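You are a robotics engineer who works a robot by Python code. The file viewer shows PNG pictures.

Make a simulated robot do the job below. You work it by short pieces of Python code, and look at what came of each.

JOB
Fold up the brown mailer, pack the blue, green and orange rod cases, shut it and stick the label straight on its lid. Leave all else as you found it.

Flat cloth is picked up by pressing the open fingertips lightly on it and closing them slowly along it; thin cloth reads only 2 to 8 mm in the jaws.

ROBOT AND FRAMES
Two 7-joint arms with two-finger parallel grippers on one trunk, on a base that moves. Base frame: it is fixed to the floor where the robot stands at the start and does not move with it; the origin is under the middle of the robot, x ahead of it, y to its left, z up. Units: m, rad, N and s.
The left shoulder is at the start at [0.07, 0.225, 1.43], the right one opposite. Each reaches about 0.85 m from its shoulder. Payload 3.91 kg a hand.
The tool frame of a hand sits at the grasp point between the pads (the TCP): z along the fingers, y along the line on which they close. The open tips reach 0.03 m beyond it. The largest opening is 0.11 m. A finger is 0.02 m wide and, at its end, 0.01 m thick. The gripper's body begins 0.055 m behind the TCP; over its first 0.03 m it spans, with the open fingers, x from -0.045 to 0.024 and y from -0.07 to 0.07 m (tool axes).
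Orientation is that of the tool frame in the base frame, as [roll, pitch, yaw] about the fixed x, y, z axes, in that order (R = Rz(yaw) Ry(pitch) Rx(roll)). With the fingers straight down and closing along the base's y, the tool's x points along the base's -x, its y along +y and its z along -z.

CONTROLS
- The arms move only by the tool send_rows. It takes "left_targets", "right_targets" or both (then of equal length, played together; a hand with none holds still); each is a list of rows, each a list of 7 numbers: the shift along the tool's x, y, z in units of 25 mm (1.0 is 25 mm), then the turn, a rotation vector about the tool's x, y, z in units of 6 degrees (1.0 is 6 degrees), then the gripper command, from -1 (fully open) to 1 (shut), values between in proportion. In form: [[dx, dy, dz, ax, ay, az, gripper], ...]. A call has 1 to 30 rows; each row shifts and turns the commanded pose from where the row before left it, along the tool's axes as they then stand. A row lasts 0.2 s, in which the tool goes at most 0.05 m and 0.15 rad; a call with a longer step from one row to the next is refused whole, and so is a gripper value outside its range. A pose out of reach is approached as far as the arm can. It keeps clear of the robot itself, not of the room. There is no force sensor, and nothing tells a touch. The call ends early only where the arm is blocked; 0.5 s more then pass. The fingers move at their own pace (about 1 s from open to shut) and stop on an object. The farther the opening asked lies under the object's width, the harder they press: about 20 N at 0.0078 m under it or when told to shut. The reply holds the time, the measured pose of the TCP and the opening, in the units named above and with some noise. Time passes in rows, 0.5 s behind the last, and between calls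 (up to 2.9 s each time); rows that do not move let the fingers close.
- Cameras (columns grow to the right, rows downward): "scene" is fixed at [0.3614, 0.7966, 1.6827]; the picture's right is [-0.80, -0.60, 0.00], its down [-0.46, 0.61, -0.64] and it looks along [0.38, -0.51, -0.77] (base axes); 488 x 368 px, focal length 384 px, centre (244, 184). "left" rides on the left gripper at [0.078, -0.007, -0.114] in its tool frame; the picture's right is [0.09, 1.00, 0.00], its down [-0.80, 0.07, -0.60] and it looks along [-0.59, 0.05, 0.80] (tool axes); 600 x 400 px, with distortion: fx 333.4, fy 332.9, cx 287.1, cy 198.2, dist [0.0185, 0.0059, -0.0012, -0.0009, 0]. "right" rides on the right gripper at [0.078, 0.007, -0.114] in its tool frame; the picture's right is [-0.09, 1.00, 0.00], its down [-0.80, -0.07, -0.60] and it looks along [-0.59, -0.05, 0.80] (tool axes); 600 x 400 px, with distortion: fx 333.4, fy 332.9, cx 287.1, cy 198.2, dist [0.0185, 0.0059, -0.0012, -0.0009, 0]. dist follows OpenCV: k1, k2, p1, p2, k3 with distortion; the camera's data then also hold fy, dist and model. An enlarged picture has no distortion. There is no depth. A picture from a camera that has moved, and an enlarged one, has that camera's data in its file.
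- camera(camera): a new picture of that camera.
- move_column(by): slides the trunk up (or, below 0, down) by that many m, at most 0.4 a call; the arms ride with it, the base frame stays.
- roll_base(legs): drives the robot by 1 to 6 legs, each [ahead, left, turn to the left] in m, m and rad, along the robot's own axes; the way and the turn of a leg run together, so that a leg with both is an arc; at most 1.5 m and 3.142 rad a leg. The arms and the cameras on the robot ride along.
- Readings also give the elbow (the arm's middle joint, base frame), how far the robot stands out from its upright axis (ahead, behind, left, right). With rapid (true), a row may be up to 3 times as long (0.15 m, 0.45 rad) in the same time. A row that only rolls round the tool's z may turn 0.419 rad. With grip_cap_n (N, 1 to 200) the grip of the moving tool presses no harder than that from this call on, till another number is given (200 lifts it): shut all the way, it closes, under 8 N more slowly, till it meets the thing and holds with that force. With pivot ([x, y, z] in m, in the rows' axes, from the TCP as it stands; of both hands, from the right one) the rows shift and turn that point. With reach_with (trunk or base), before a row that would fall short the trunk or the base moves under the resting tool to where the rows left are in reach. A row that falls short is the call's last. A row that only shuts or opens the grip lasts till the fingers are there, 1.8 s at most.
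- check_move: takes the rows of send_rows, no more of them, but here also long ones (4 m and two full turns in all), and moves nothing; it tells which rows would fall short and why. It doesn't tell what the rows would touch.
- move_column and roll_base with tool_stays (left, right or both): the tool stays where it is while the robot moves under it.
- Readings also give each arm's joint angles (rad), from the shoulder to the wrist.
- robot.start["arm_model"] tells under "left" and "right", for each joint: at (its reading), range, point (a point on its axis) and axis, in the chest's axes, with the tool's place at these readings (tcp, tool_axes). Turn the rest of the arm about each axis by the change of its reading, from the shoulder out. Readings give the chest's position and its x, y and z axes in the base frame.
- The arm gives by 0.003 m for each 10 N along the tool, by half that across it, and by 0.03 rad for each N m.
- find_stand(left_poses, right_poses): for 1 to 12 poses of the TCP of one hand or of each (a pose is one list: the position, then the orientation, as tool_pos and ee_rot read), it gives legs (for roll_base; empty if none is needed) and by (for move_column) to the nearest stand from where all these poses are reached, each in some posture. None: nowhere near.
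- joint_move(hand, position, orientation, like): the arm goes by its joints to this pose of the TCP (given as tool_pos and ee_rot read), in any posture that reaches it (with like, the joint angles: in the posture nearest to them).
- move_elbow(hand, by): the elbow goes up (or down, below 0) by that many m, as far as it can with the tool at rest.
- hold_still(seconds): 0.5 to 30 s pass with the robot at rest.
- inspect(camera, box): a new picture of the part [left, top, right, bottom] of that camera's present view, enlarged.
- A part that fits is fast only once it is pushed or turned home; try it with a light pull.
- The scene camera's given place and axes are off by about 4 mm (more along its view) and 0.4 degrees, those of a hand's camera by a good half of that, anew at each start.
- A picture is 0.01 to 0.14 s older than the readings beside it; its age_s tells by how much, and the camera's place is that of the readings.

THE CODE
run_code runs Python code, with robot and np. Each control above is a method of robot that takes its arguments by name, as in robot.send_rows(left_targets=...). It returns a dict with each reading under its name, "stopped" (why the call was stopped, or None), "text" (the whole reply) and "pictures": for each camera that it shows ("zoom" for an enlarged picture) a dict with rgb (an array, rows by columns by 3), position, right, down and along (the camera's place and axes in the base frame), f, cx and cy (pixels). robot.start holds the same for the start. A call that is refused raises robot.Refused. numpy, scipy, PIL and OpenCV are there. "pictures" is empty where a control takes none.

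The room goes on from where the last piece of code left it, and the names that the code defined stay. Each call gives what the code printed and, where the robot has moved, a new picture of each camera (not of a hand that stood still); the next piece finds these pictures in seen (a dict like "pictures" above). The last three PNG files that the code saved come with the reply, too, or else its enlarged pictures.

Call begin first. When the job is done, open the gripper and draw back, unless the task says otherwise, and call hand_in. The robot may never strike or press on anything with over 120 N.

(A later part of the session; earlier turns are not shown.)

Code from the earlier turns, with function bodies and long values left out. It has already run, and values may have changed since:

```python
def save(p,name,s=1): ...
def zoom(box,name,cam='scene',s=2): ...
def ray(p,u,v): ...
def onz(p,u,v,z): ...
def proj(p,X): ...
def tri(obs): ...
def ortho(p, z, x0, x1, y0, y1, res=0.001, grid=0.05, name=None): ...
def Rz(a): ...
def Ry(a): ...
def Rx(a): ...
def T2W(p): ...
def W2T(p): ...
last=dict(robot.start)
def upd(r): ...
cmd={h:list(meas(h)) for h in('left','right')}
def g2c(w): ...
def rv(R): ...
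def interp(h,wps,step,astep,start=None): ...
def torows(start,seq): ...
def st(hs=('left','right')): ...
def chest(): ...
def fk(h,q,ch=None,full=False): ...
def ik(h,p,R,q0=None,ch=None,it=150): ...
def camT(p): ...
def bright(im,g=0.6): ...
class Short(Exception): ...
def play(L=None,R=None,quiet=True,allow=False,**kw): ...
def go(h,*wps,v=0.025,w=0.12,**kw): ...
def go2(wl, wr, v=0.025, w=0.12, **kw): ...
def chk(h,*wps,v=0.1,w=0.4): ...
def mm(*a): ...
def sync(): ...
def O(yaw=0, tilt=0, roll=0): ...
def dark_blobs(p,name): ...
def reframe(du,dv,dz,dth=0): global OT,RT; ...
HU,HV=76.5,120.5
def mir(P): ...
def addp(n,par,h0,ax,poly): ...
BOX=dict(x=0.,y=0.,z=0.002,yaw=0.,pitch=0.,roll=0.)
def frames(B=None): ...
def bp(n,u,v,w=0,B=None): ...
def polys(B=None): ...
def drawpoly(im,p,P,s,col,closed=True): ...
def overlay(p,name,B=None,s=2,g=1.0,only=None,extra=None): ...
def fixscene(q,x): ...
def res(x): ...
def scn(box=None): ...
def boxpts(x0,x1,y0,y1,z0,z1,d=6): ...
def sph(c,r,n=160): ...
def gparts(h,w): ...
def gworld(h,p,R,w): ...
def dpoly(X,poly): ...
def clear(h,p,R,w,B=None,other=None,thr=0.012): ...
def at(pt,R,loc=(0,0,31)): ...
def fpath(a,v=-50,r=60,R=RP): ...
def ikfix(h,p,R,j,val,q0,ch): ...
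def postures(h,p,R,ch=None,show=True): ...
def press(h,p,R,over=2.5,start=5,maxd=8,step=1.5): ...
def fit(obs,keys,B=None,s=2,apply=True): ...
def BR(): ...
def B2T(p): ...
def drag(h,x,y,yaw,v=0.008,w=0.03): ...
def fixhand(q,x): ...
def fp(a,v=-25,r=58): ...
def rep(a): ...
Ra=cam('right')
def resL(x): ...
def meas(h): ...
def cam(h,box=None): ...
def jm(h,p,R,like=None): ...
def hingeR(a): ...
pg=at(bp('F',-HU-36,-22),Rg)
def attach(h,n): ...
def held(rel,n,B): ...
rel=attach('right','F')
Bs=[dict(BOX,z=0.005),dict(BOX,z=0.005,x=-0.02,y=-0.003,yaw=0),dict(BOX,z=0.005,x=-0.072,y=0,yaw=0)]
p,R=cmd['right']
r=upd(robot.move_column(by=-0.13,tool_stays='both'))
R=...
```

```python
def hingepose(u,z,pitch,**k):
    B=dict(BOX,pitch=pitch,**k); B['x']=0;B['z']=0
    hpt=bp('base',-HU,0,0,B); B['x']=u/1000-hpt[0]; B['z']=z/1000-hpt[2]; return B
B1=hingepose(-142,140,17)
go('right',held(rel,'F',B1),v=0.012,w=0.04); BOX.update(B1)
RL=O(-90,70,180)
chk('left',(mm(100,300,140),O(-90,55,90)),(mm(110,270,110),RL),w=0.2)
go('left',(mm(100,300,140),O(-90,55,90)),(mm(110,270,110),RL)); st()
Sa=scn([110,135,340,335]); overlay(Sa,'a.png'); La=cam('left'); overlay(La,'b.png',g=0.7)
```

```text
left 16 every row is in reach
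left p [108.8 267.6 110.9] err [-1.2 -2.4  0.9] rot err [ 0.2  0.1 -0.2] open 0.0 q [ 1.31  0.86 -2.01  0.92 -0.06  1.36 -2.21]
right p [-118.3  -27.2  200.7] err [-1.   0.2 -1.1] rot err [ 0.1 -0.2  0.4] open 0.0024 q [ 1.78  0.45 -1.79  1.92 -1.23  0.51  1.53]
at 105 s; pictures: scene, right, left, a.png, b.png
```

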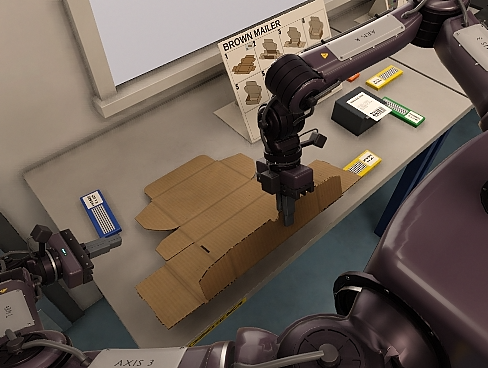

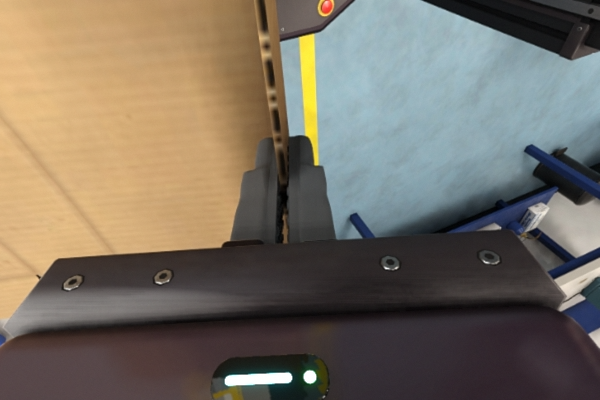

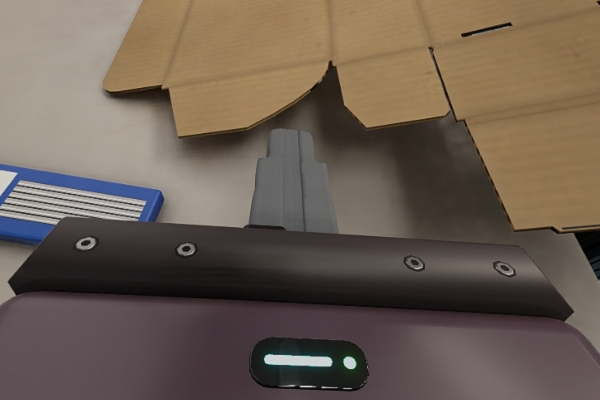

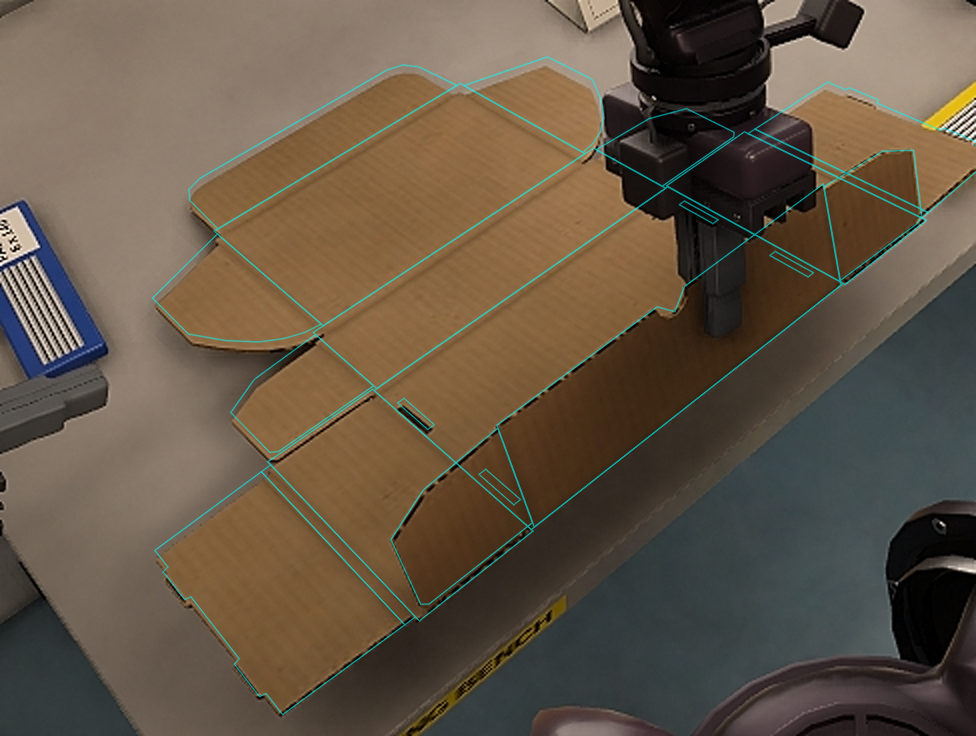

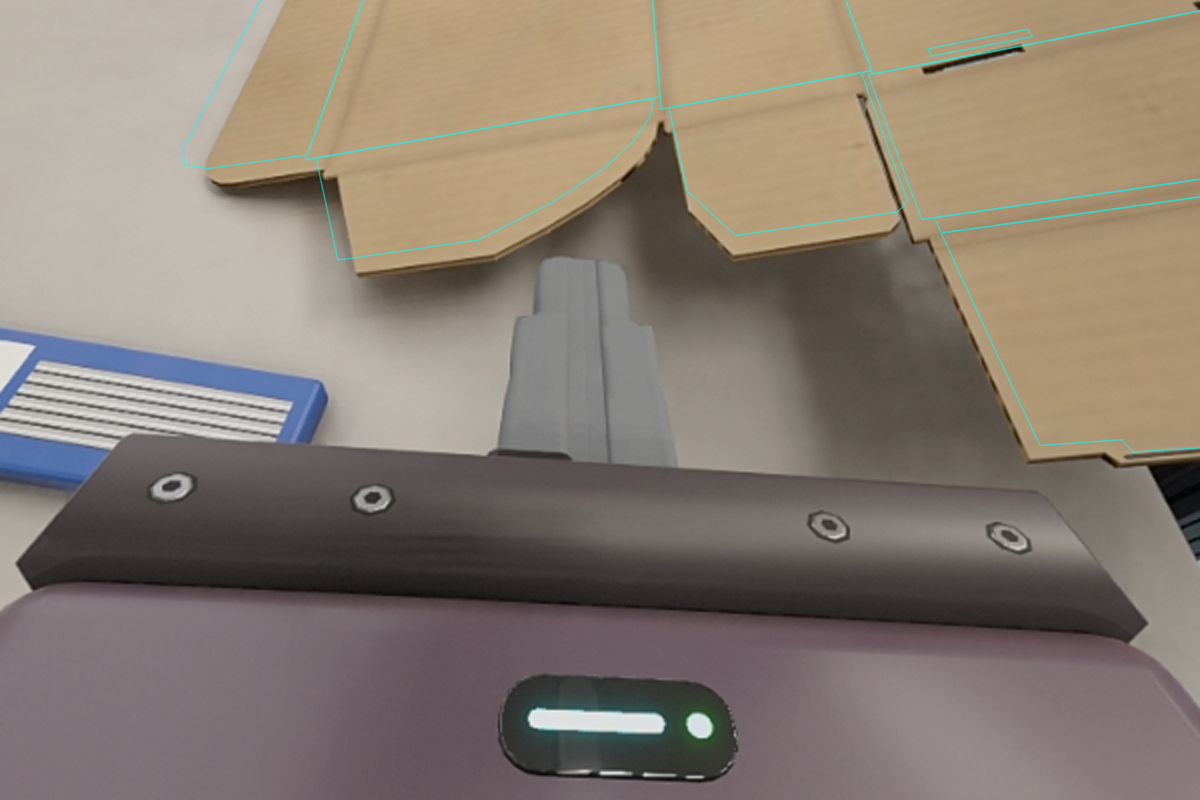

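```python
RL=O(-90,70,180); RL2=O(-90,80,180)
wp=[(at(mm(118,200,26),RL),RL),(at(mm(118,140,24),RL),RL),(at(mm(118,108,42),RL2),RL2)]
for p,R in wp: print(clear('left',p,R,0))
chk('left',*wp)
go('left',*wp,v=0.015,w=0.06); st(['left'])
overlay(cam('left'),'a.png',g=0.7)
B2=hingepose(-148.5,2.5,0)
go('right',held(rel,'F',hingepose(-146,50,5)),held(rel,'F',B2),v=0.012,w=0.04); BOX.update(B2); st()
overlay(scn([110,135,340,335]),'b.png',dict(BOX,B=20))
```

```text
{}
{'f/WL': 8.6, 'body/table': 11.1}
{'f/lid': 4.6, 'f/WL': 0.0, 'body/EBL': 0.5}
left 3 every row is in reach
left p [116.1 139.1  47.7] err [-1.9  0.6  0.3] rot err [ 0.2 -0.1  0. ] open 0.0 q [ 1.03  0.6  -1.77  0.77  0.09  1.3  -2.13]
left p [117.3 137.6  47.1] err [-0.7 -1.  -0.3] rot err [ 0.  -0.  -0.1] open 0.0 q [ 1.02  0.59 -1.75  0.75  0.06  1.3  -2.16]
right p [-141.7  -27.9   66.9] err [ 1.2 -0.5 -1.9] rot err [ 0.1 -0.2  0.2] open 0.0026 q [ 1.57  0.43 -1.99  2.05 -1.02 -0.11  1.56]
at 111 s; pictures: scene, right, left, a.png, b.png
```

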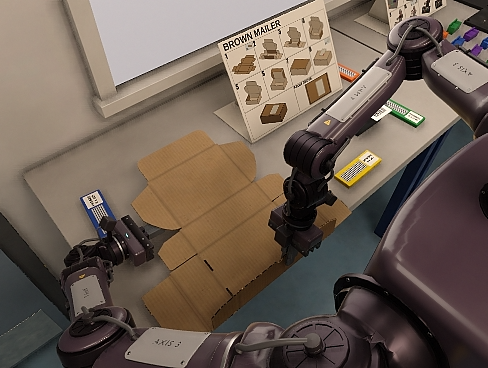

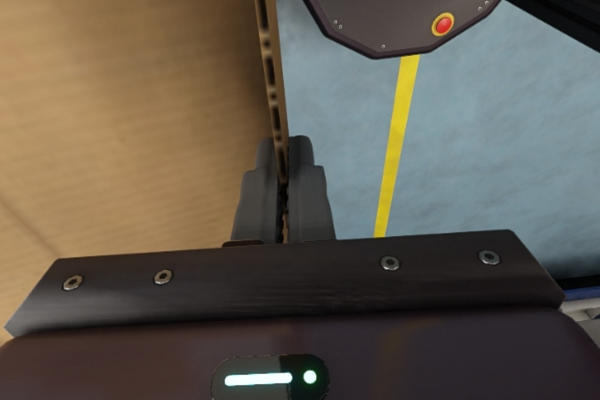

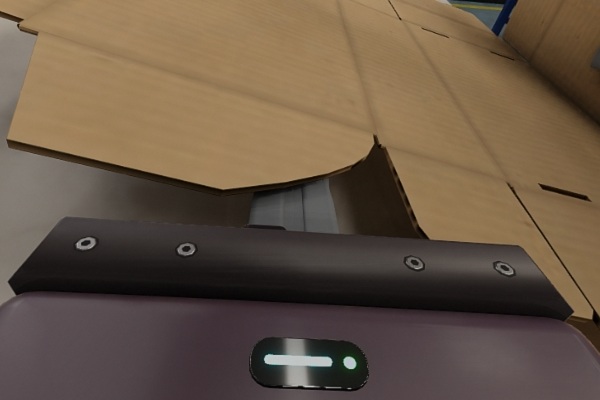

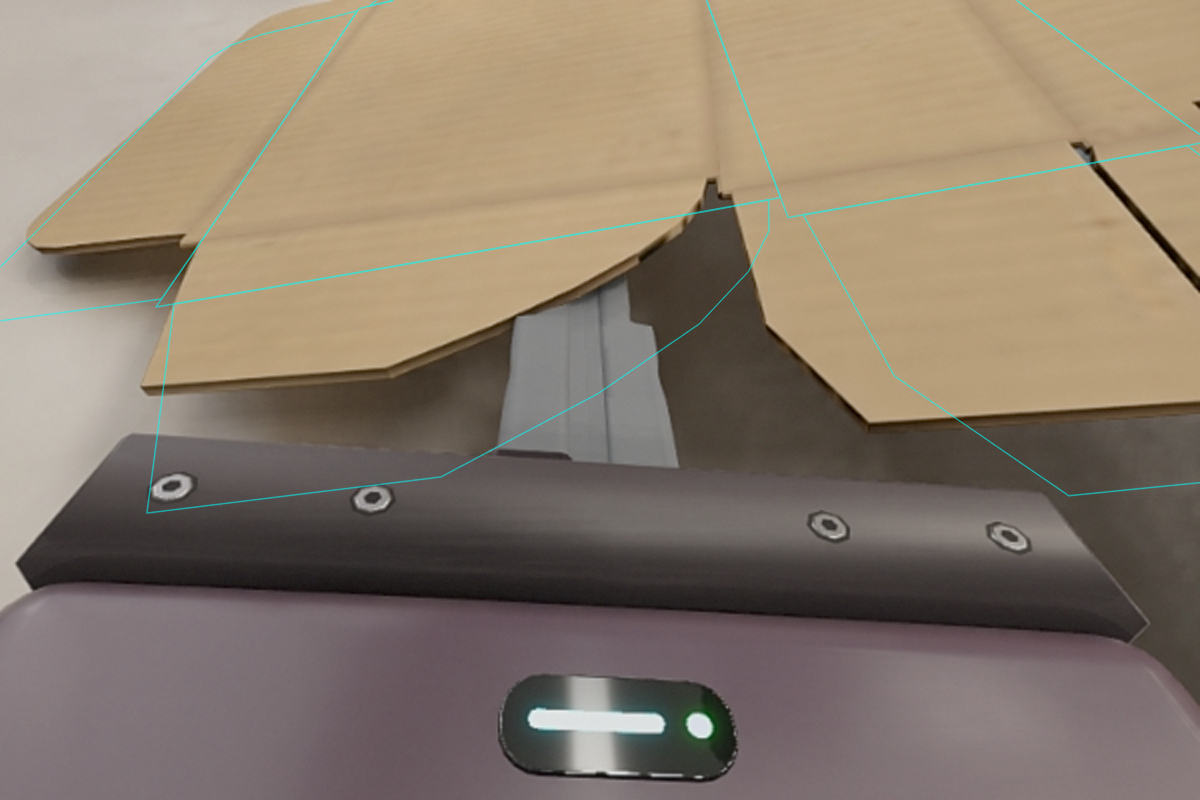

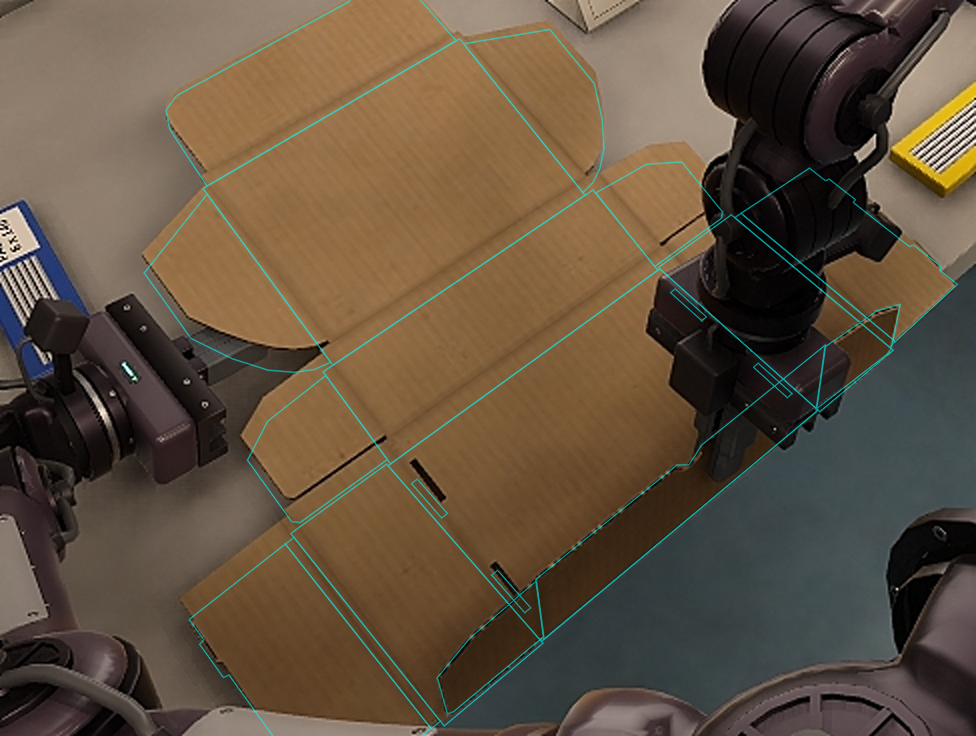

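```python
def handlines(h):
    p,R=meas(h); a=last[h+'_opening']*500; out=[]
    for s in(1,-1):
        for x in(10,-10):
            out.append(np.array([p+R@mm(x,s*y,z) for y,z in[(a,31),(a+10,31),(a+10,3),(a+15,3),(a+15,-55),(a,-55)]]))
    out.append(np.array([p+R@mm(x,y,-55) for x,y in[(24,70),(24,-70),(-24,-70),(-24,70)]]))
    return out
def HL(): return handlines('left')+handlines('right')
Sa=scn([110,135,340,335]); overlay(Sa,'a.png',only=[],extra=HL())
La=cam('left'); overlay(La,'b.png',only=[],g=0.7,extra=HL())
```

```text
at 111 s; pictures: a.png, b.png
```

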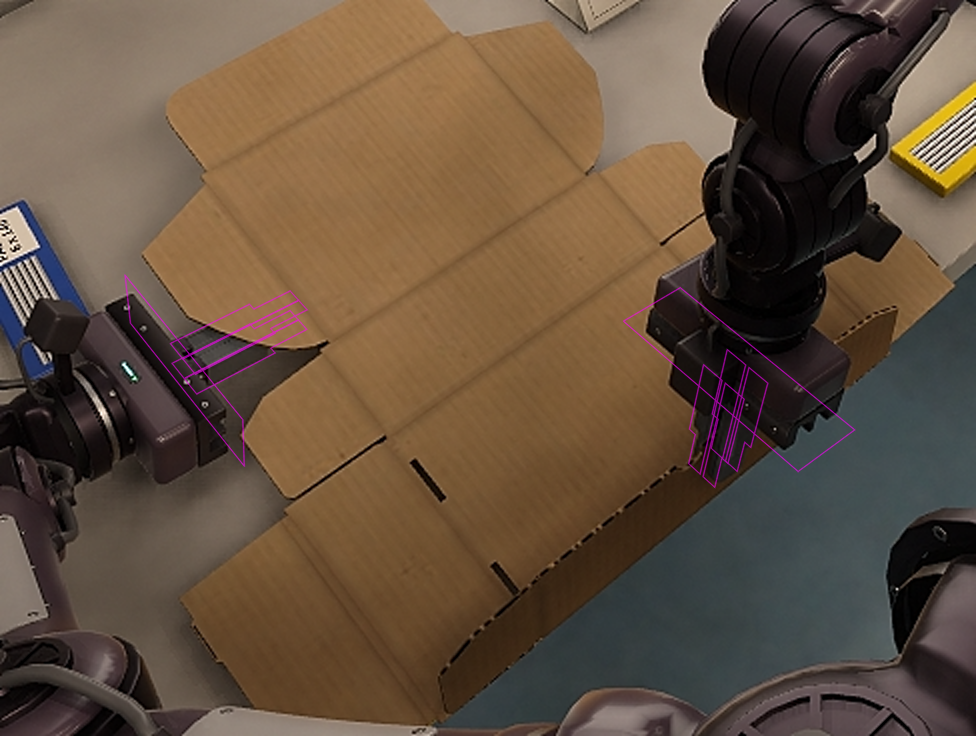

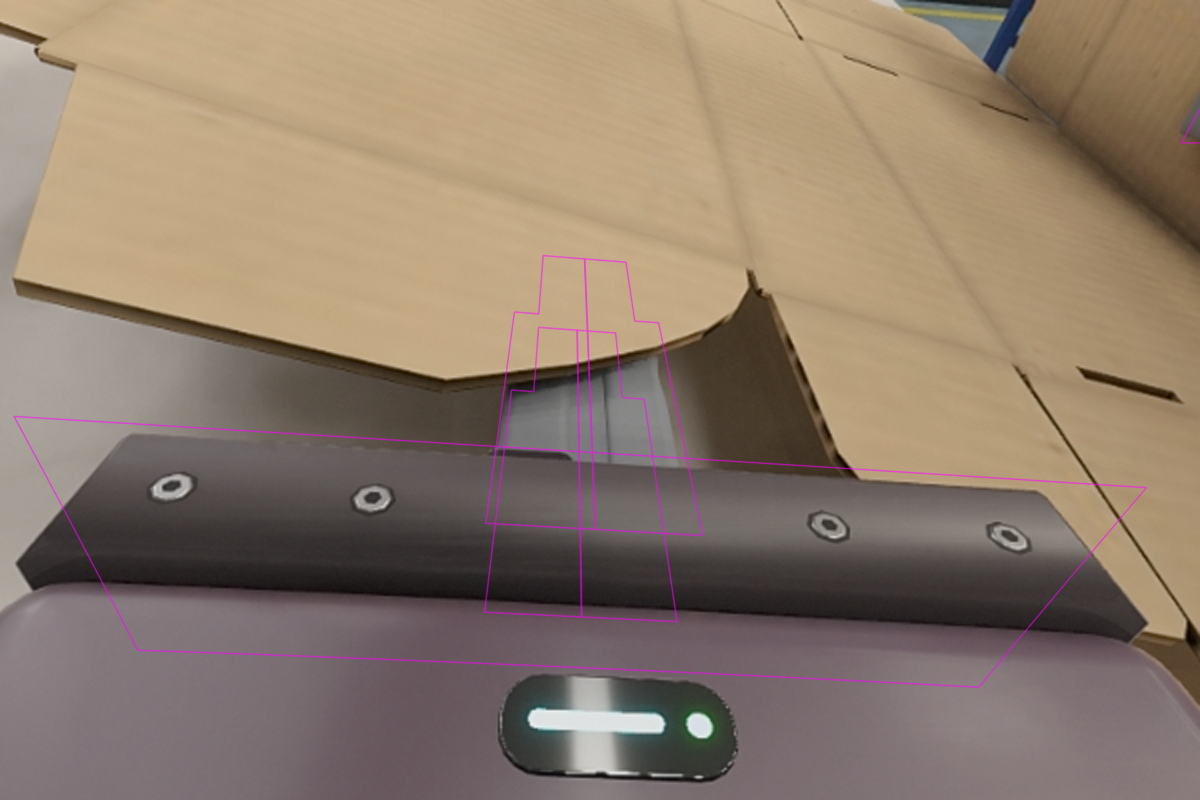

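```python
go('right',(None,None,0.04)); p,R=cmd['right']
go('right',(p+mm(0,0,75),R))
RHr=O(0,15); pHr=at(B2T(mm(5,-25,2)),RHr,(10,0,31))
chk('right',(mm(-130,-27,150),O(45,12),0.11),(pHr+mm(0,0,70),RHr),(pHr,),w=0.2)
go('right',(mm(-130,-27,150),O(45,12),0.11),(pHr+mm(0,0,70),RHr))
go('right',(pHr+mm(0,0,6),),v=0.012)
press('right',pHr,RHr,over=4)
TP=np.array([(x,y,z) for x in(-10,10) for y in(-10,10) for z in(31,)],float)/1000
def touch(n,u,v,R,B=None,side=-1,gap=2.5):
    # shut fingertip on the outer (side=-1) or inner face of panel n
    Rp,t=frames(B)[n]; nrm=Rp[:,2]*side; c=Rp@mm(u,v,0)+t
    off=max(-(TP-mm(0,0,31))@R.T@nrm)
    return at(c+nrm*(off+gap/1000),R)
Sa=scn([110,105,340,335]); overlay(Sa,'a.png',dict(BOX,B=24),extra=HL()); Ra=cam('right'); overlay(Ra,'b.png',dict(BOX,B=24)); st()
```

```text
right 9 right hand would fall short: row 8, 9 (row 8: joint 5, 7 at its end (1 is at the shoulder); short by 0.015 m and 0.175 rad; another posture of the arm reaches the last pose; with reach_with the robot looks for a place from which the rows are in reach)
!! None ['right hand out of reach, approached as far as the arm can: row 13 (row 13: joint 5, 7 at its end (1 is at the shoulder); short by 0.005 m and 0.052 rad)']
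right p [-80.  -27.3 112.5] err [0. 0. 0.] rot err [0. 0. 0.] open 0.1096 q [ 1.42  0.36 -1.67  2.   -1.47 -0.44  3.02]
Traceback (most recent call last):
  File "code39", line 5, in <module>
    go('right',(mm(-130,-27,150),O(45,12),0.11),(pHr+mm(0,0,70),RHr))
    ~~^^^^^^^^^^^^^^^^^^^^^^^^^^^^^^^^^^^^^^^^^^^^^^^^^^^^^^^^^^^^^^^
  File "code11", line 25, in go
    return play(**{('L' if h=='left' else 'R'):s},**kw)
  File "code11", line 20, in play
    if not allow: raise Short()
                  ^^^^^^^^^^^^^
Short
at 116 s; pictures: scene, right
```

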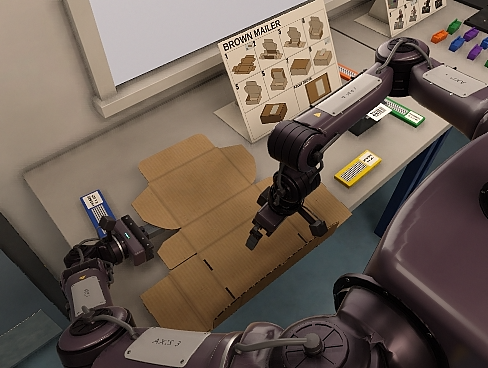

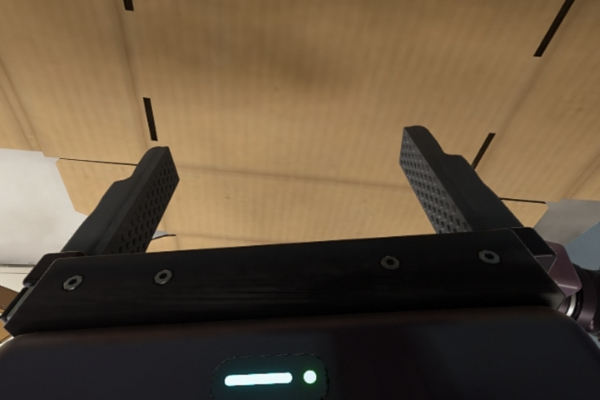

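```python
def ok(h,seq,start=None):
    # subsample to <=30 rows
    idx=np.unique(np.round(np.linspace(0,len(seq)-1,min(30,len(seq)))).astype(int))
    r=robot.check_move(**{h+'_targets':torows(start or cmd[h],[seq[i] for i in idx])})
    good='every row is in reach' in r['text']
    if not good: print('CHECK',h,len(idx),r['text'])
    return good
def go(h,*wps,v=0.025,w=0.12,check=True,**kw):
    s=interp(h,wps,v,w)
    if check and len(s)>1 and not ok(h,s): raise Short()
    return play(**{('L' if h=='left' else 'R'):s},**kw)
RHr=O(25,15); pHr=at(B2T(mm(0,-25,2)),RHr,(10,0,31))
go('right',(pHr+mm(0,0,70),RHr))
go('right',(pHr+mm(0,0,6),),v=0.012)
press('right',pHr,RHr,over=4)
TP=np.array([(x,y,z) for x in(-10,10) for y in(-10,10) for z in(31,)],float)/1000
def touch(n,u,v,R,B=None,side=-1,gap=2.5):
    Rp,t=frames(B)[n]; nrm=Rp[:,2]*side; c=Rp@mm(u,v,0)+t
    off=max(-(TP-mm(0,0,31))@R.T@nrm)
    return at(c+nrm*(off+gap/1000),R)
Sa=scn([110,105,340,335]); overlay(Sa,'a.png',dict(BOX,B=24),extra=HL()); Ra=cam('right'); overlay(Ra,'b.png',dict(BOX,B=24)); st()
```

```text
right press: cmd 2.0 meas 6.5
left p [116.6 138.4  48. ] err [-1.4 -0.1  0.6] rot err [ 0.1 -0.1 -0.1] open 0.0 q [ 1.02  0.59 -1.76  0.76  0.06  1.3  -2.16]
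right p [-68.5 -23.6  41. ] err [2.  0.7 4.5] rot err [-0.1 -0.3 -0.1] open 0.1097 q [ 1.41  0.38 -1.89  1.89 -1.11 -0.5   2.58]
at 120 s; pictures: scene, right, a.png, b.png
```

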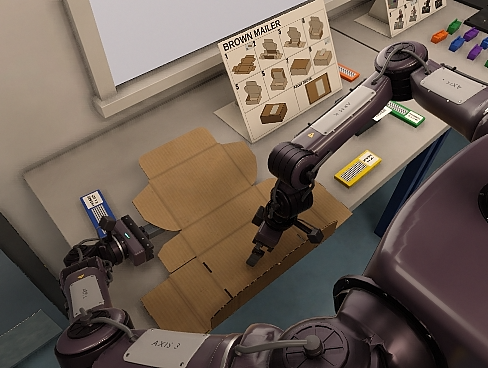

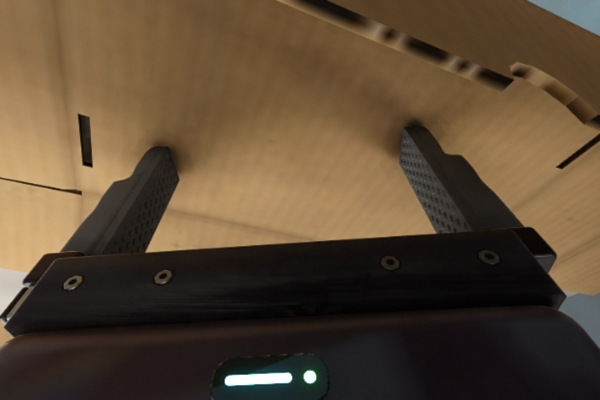

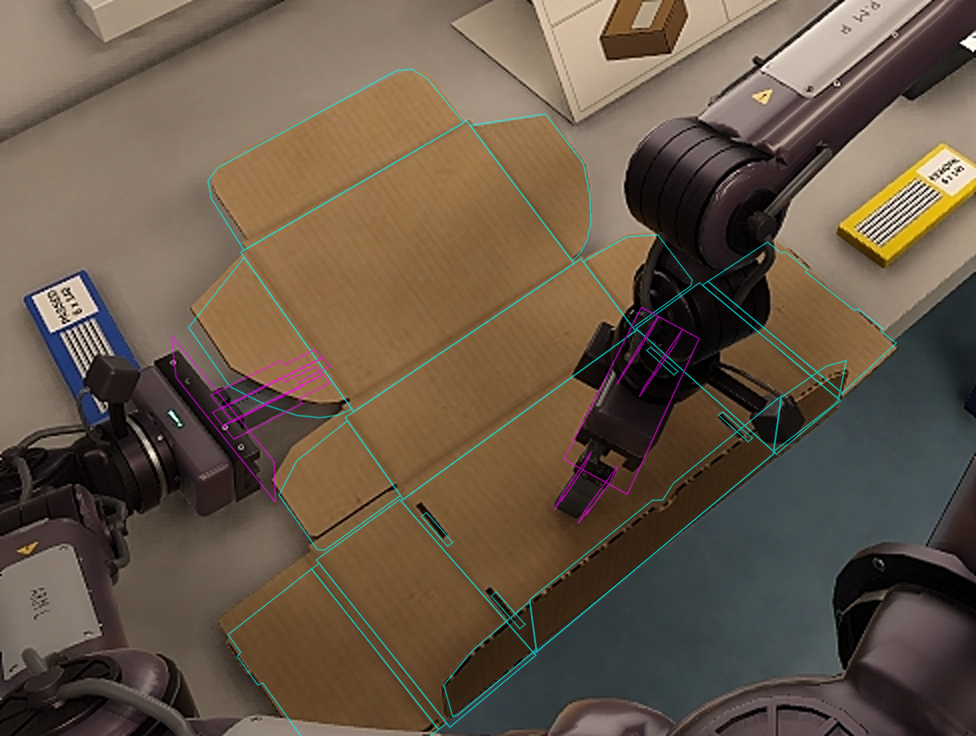

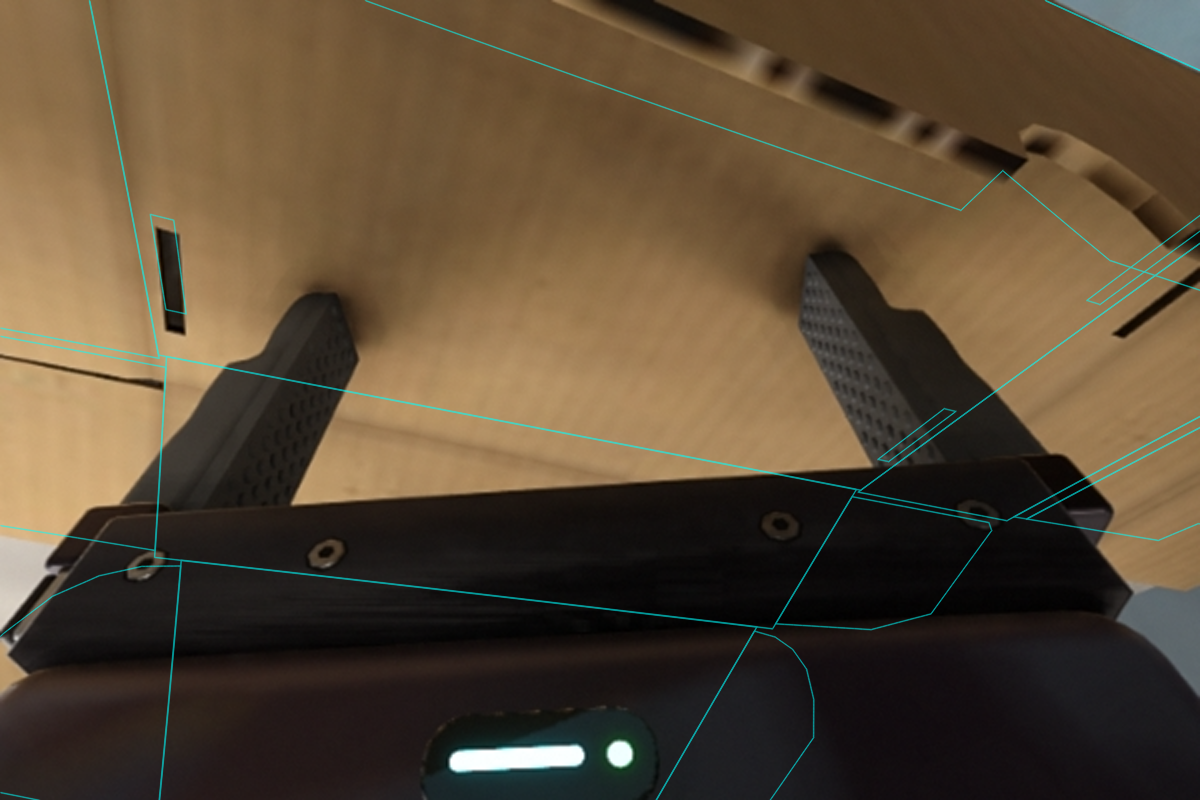

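```python
for d in(2,0.5,-1,-2.5,-4):
    go('right',(pHr+mm(0,0,d),)); print(d,np.round((meas('right')[0]-pHr)*1000,1),np.round(np.degrees(rv(meas('right')[1]@RHr.T)),2))
    if (meas('right')[0]-cmd['right'][0])[2]>0.007: break
Sa=scn([110,105,340,335]); overlay(Sa,'a.png',dict(BOX,B=24),extra=HL()); Ra=cam('right'); overlay(Ra,'b.png',dict(BOX,B=24))
```

```text
2 [2.  0.7 6.4] [-0.13 -0.33 -0.13]
0.5 [2.8 0.6 5.2] [-0.13 -0.33 -0.13]
-1 [3.1 1.6 2.7] [-0.13 -0.33 -0.13]
-2.5 [1.9 0.7 4. ] [-0.1  -0.38 -0.18]
-4 [2.9 0.1 1.5] [-0.06 -0.48 -0.18]
at 122 s; pictures: scene, right, a.png, b.png
```

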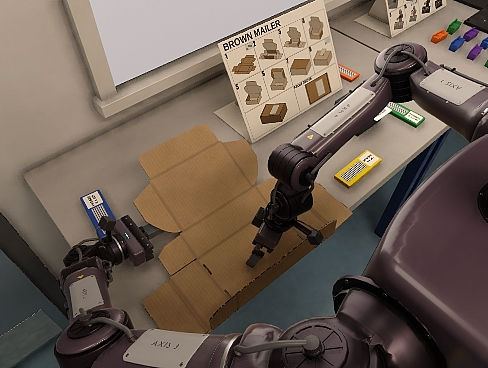

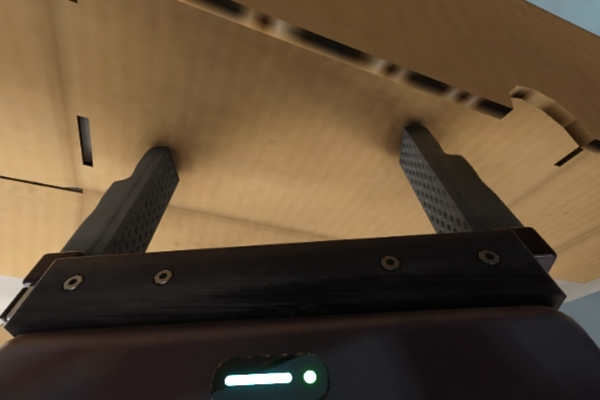

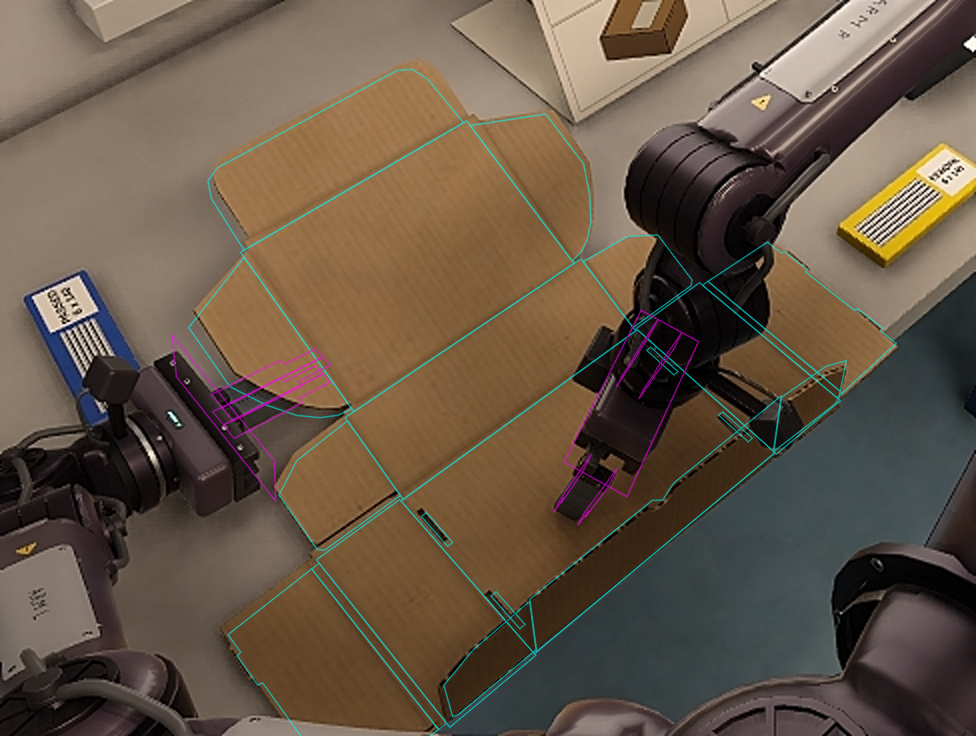

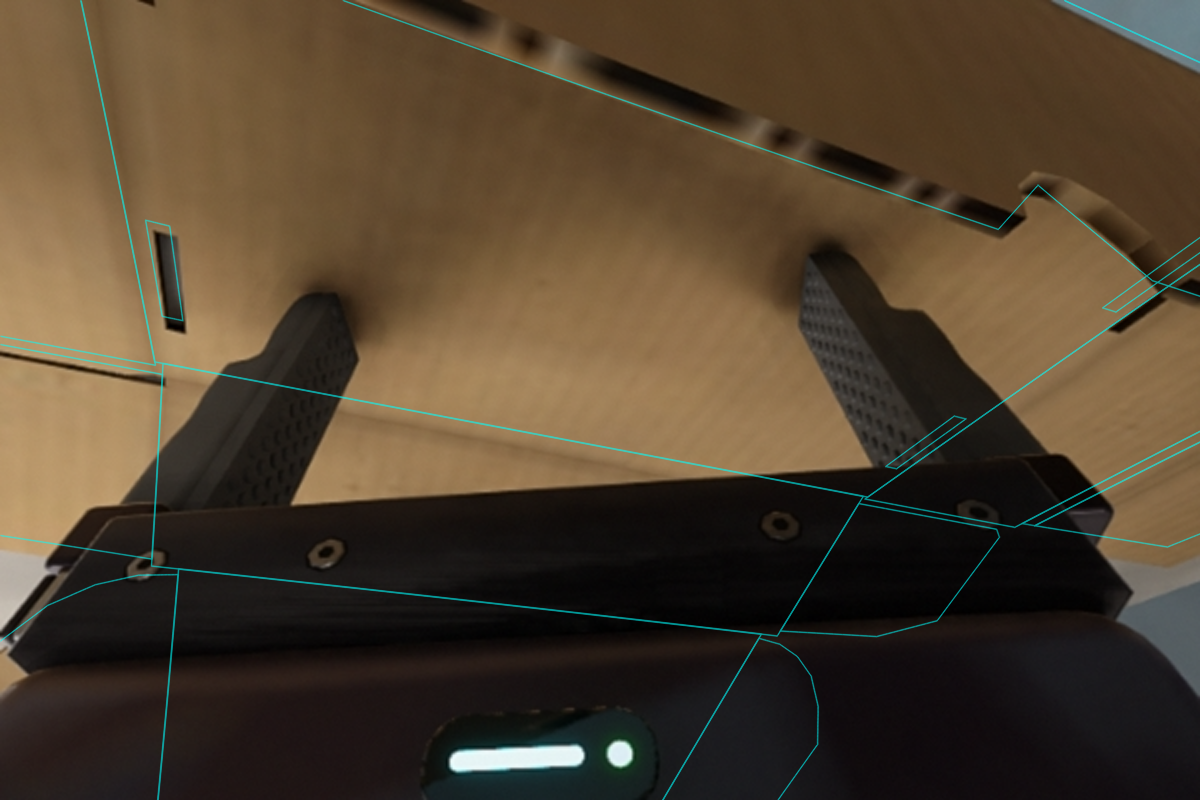

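```python
def avg(h,n=4):
    P=[]
    for i in range(n):
        upd(robot.hold_still(seconds=0.5)); P.append(meas(h)[0])
    return np.mean(P,0)
for d in(-4,-6,-8,-10):
    go('right',(pHr+mm(0,0,d),)); a=avg('right',3); print(d,np.round((a-pHr)*1000,1),np.round((fk('right',last['right_joint angles'])[0]-pHr)*1000,1),np.round(np.degrees(rv(meas('right')[1]@RHr.T)),2))
    if (a-cmd['right'][0])[2]>0.0085: break
print(list(robot.camera(camera='right').keys()))
Sa=scn([110,105,340,335]); overlay(Sa,'a.png',dict(BOX,B=24),extra=HL()); Ra=cam('right'); overlay(Ra,'b.png',dict(BOX,B=24))
```

```text
-4 [2.8 0.  1.2] [-1.6  0.1  1.5] [-0.06 -0.48 -0.3 ]
-6 [2.6 1.4 0. ] [-0.9 -0.5  0. ] [ 0.12 -0.46 -0.37]
-8 [ 1.8 -0.7 -0.8] [-0.2  0.1  0.4] [ 0.07 -0.23 -0.24]
-10 [ 1.8 -0.6 -0.9] [ 0.8 -0.2 -0.6] [ 0.16 -0.26 -0.22]
['stopped', 'text', 'taken', 'pictures']
at 130 s; pictures: scene, a.png, b.png
```

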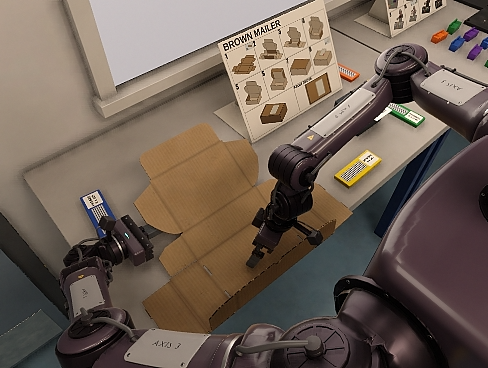

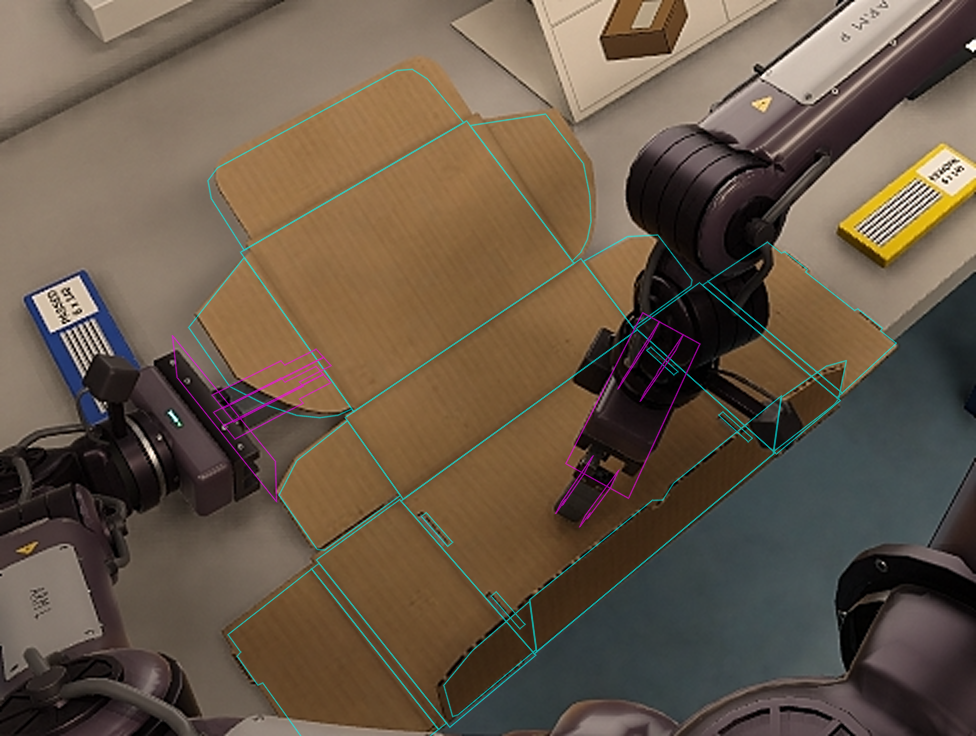

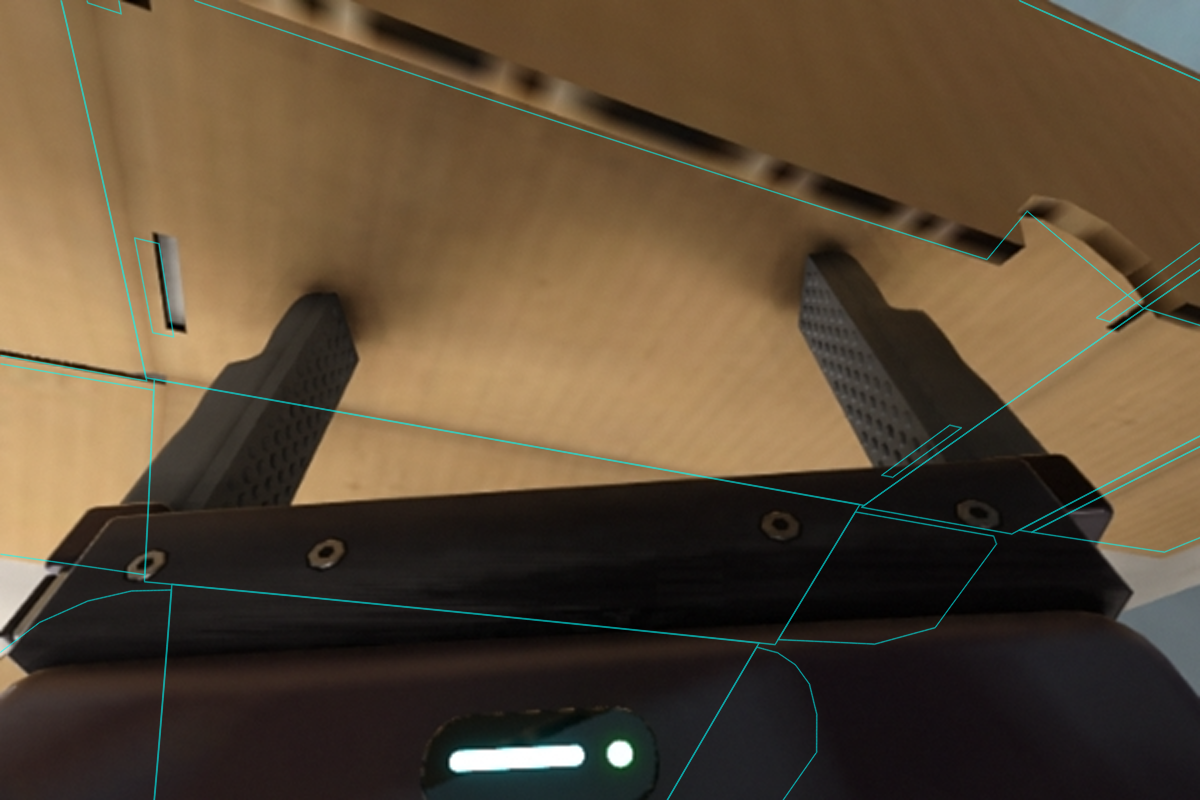

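```python
BOX.update(y=0.001,B=27)
def bpath(a,r=105,v=100,R=RL2):
    return touch('B',HU+r,v,R,dict(BOX,B=a))
oth=(pHr,RHr,0.11)
for a in(30,50,70,90,100,110,130):
    B=dict(BOX,B=a); print(a,clear('left',bpath(a),RL2,0,B,oth),clear('right',*oth,B,thr=0.03))
print(cmd['left'][0],bpath(27,125,108))
go('left',*[(bpath(a,np.interp(a,[30,60],[122,105]),np.interp(a,[30,50],[106,100])),) for a in range(30,96,4)]); st()
Sa=scn([110,105,340,335]); overlay(Sa,'a.png',dict(BOX,B=94),extra=HL()); overlay(cam('left'),'b.png',dict(BOX,B=94),g=0.7)
```

```text
30 {'f/lid': 0.6, 'f/WL': 0.0, 'body/table': 11.7, 'body/EBL': 0.4, 'body/WL': 5.6} {'f/table': 2.0, 'f/base': 0.4, 'f/F': 17.6, 'body/F': 9.8}
50 {'f/lid': 1.1, 'f/WL': 0.1, 'body/EBL': 2.3, 'body/WL': 5.9} {'f/table': 2.0, 'f/base': 0.4, 'f/F': 17.6, 'body/F': 9.8}
70 {'f/lid': 1.8, 'f/WL': 0.1, 'body/WL': 5.9} {'f/table': 2.0, 'f/base': 0.4, 'f/F': 17.6, 'body/F': 9.8}
90 {'f/lid': 2.5, 'f/WL': 2.5, 'body/WL': 6.2} {'f/table': 2.0, 'f/base': 0.4, 'f/F': 17.6, 'body/F': 9.8, 'body/B': 28.9, 'body/lid': 18.9}
100 {'f/lid': 2.5, 'f/WL': 0.0, 'body/WL': 5.5} {'f/table': 2.0, 'f/base': 0.4, 'f/F': 17.6, 'f/B': 29.9, 'f/lid': 28.5, 'body/F': 9.8, 'body/B': 23.7, 'body/lid': 1.8, 'body/T': 19.1, 'body/WR': 30.0}
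110 {'f/lid': 2.5, 'f/WL': 0.1, 'body/WL': 6.2} {'f/table': 2.0, 'f/base': 0.4, 'f/F': 17.6, 'f/B': 19.2, 'f/lid': 12.1, 'f/WR': 23.3, 'body/F': 9.8, 'body/B': 23.5, 'body/lid': 0.1, 'body/T': 1.6, 'body/WR': 18.5}
130 {'f/lid': 2.5, 'f/WL': 1.8, 'body/WL': 5.8} {'f/table': 2.0, 'f/base': 0.4, 'f/F': 17.6, 'f/lid': 0.0, 'f/B': 0.0, 'f/EBR': 26.6, 'f/WR': 8.5, 'body/F': 9.8, 'body/B': 29.5, 'body/lid': 0.1, 'body/T': 0.7, 'body/WR': 1.4, 'cam/lid': 4.7, 'cam/T': 16.6}
[0.118  0.1385 0.0474] [0.1231 0.1395 0.0505]
left p [  9.4 131.2 116.3] err [-1.  -0.3  2.8] rot err [ 0.1 -0.2  0.2] open 0.0 q [ 1.15  1.05 -1.83  1.55 -0.02  0.98 -2.23]
right p [-68.8 -24.8  33.6] err [ 1.7 -0.5  9.1] rot err [ 0.2 -0.3 -0.2] open 0.1097 q [ 1.4   0.38 -1.9   1.88 -1.09 -0.5   2.56]
at 133 s; pictures: scene, left, a.png, b.png
```

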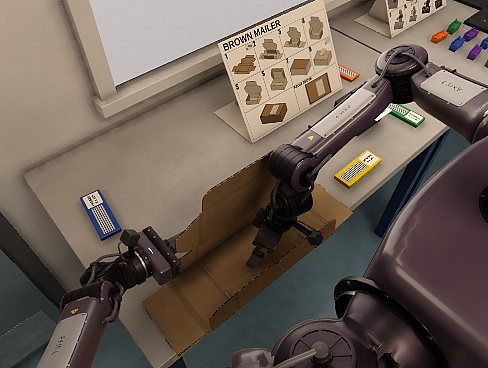

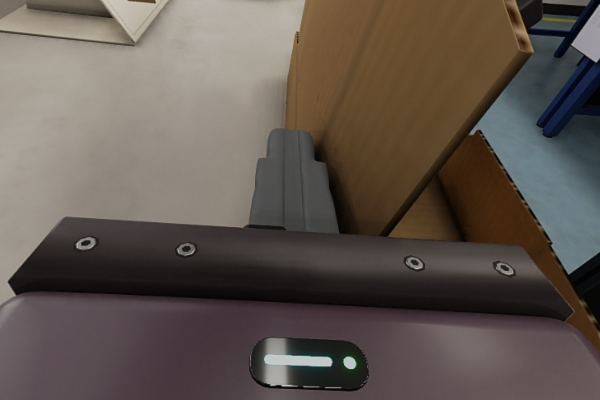

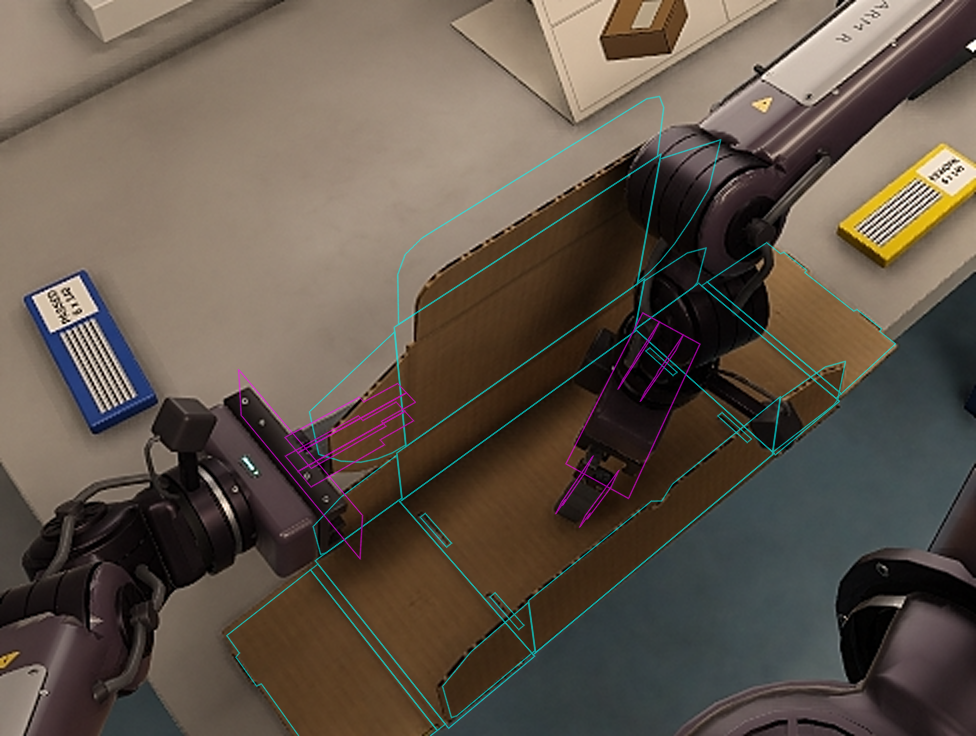

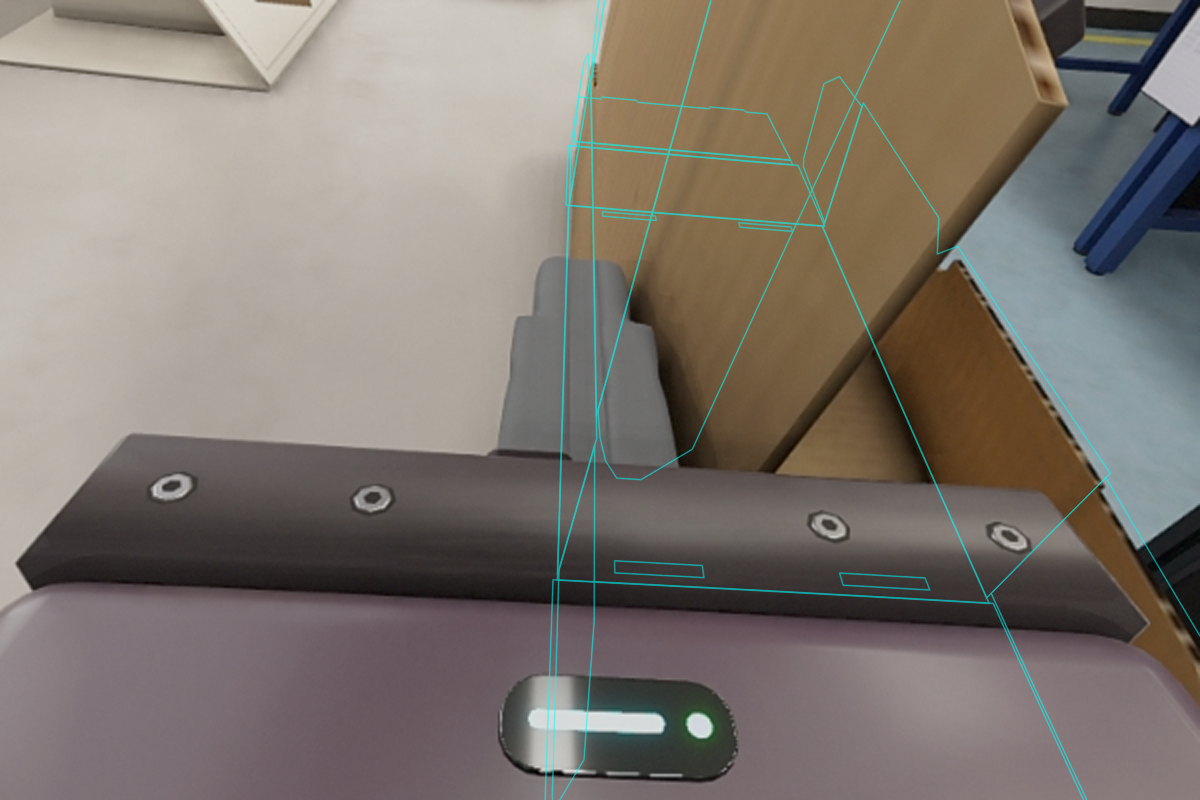

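```python
go('left',*[(bpath(a),) for a in range(90,61,-7)])
go('right',(pHr+mm(0,0,15),),(pHr+mm(-10,0,90),))
a=avg('right',4); print('offset',np.round((a-cmd['right'][0])*1000,1)); cmd['right'][0]=a
La=cam('left'); overlay(La,'b.png',dict(BOX,B=62),g=0.7)
Sa=scn([110,105,340,335]); overlay(Sa,'a.png',dict(BOX,B=62),extra=HL())
for tilt,roll in((45,0),(55,0),(55,180)):
    R=O(0,tilt,roll); p=at(bp('F',-HU-10,50,-3),R,(-10 if roll==0 else 10,0,31)); print(tilt,roll); postures('right',p,R)
```

```text
offset [0.3 0.9 1.2]
45 0
[-0.8  -0.3  -0.9   1.89  0.91 -0.18 -0.55] elbow [-589. -128.  239.] j5 [-374.   58.  206.]
[-0.38 -0.05 -1.21  1.82  1.34 -0.47 -0.32] elbow [-501. -198.  164.] j5 [-384.   62.  187.]
[ 0.67  0.2  -1.75  1.91 -0.77 -1.78  2.5 ] elbow [-212. -274.  208.] j5 [-261.    7.  192.]
[ 0.82  0.2  -1.95  1.94 -0.26 -1.75  2.19] elbow [-183. -275.  234.] j5 [-274.   -9.  183.]
55 0
[-0.89 -0.3  -0.82  1.84  0.7   0.07 -0.49] elbow [-606. -129.  256.] j5 [-396.   49.  178.]
[-0.52 -0.05 -1.13  1.77  1.15 -0.17 -0.24] elbow [-537. -199.  181.] j5 [-405.   54.  164.]
[ 1.06 -0.05 -2.37  1.87  0.37 -1.85  2.02] elbow [-142. -205.  283.] j5 [-303.  -14.  145.]
55 180
[-0.89 -0.3  -0.82  1.84  0.7   0.07  2.65] elbow [-606. -129.  256.] j5 [-396.   49.  178.]
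[ 1.06 -0.05 -2.37  1.87  0.37 -1.85 -1.13] elbow [-142. -205.  283.] j5 [-303.  -14.  145.]
[-0.52 -0.05 -1.13  1.77  1.15 -0.17  2.9 ] elbow [-537. -199.  181.] j5 [-405.   54.  164.]
at 141 s; pictures: scene, right, left, b.png, a.png
```

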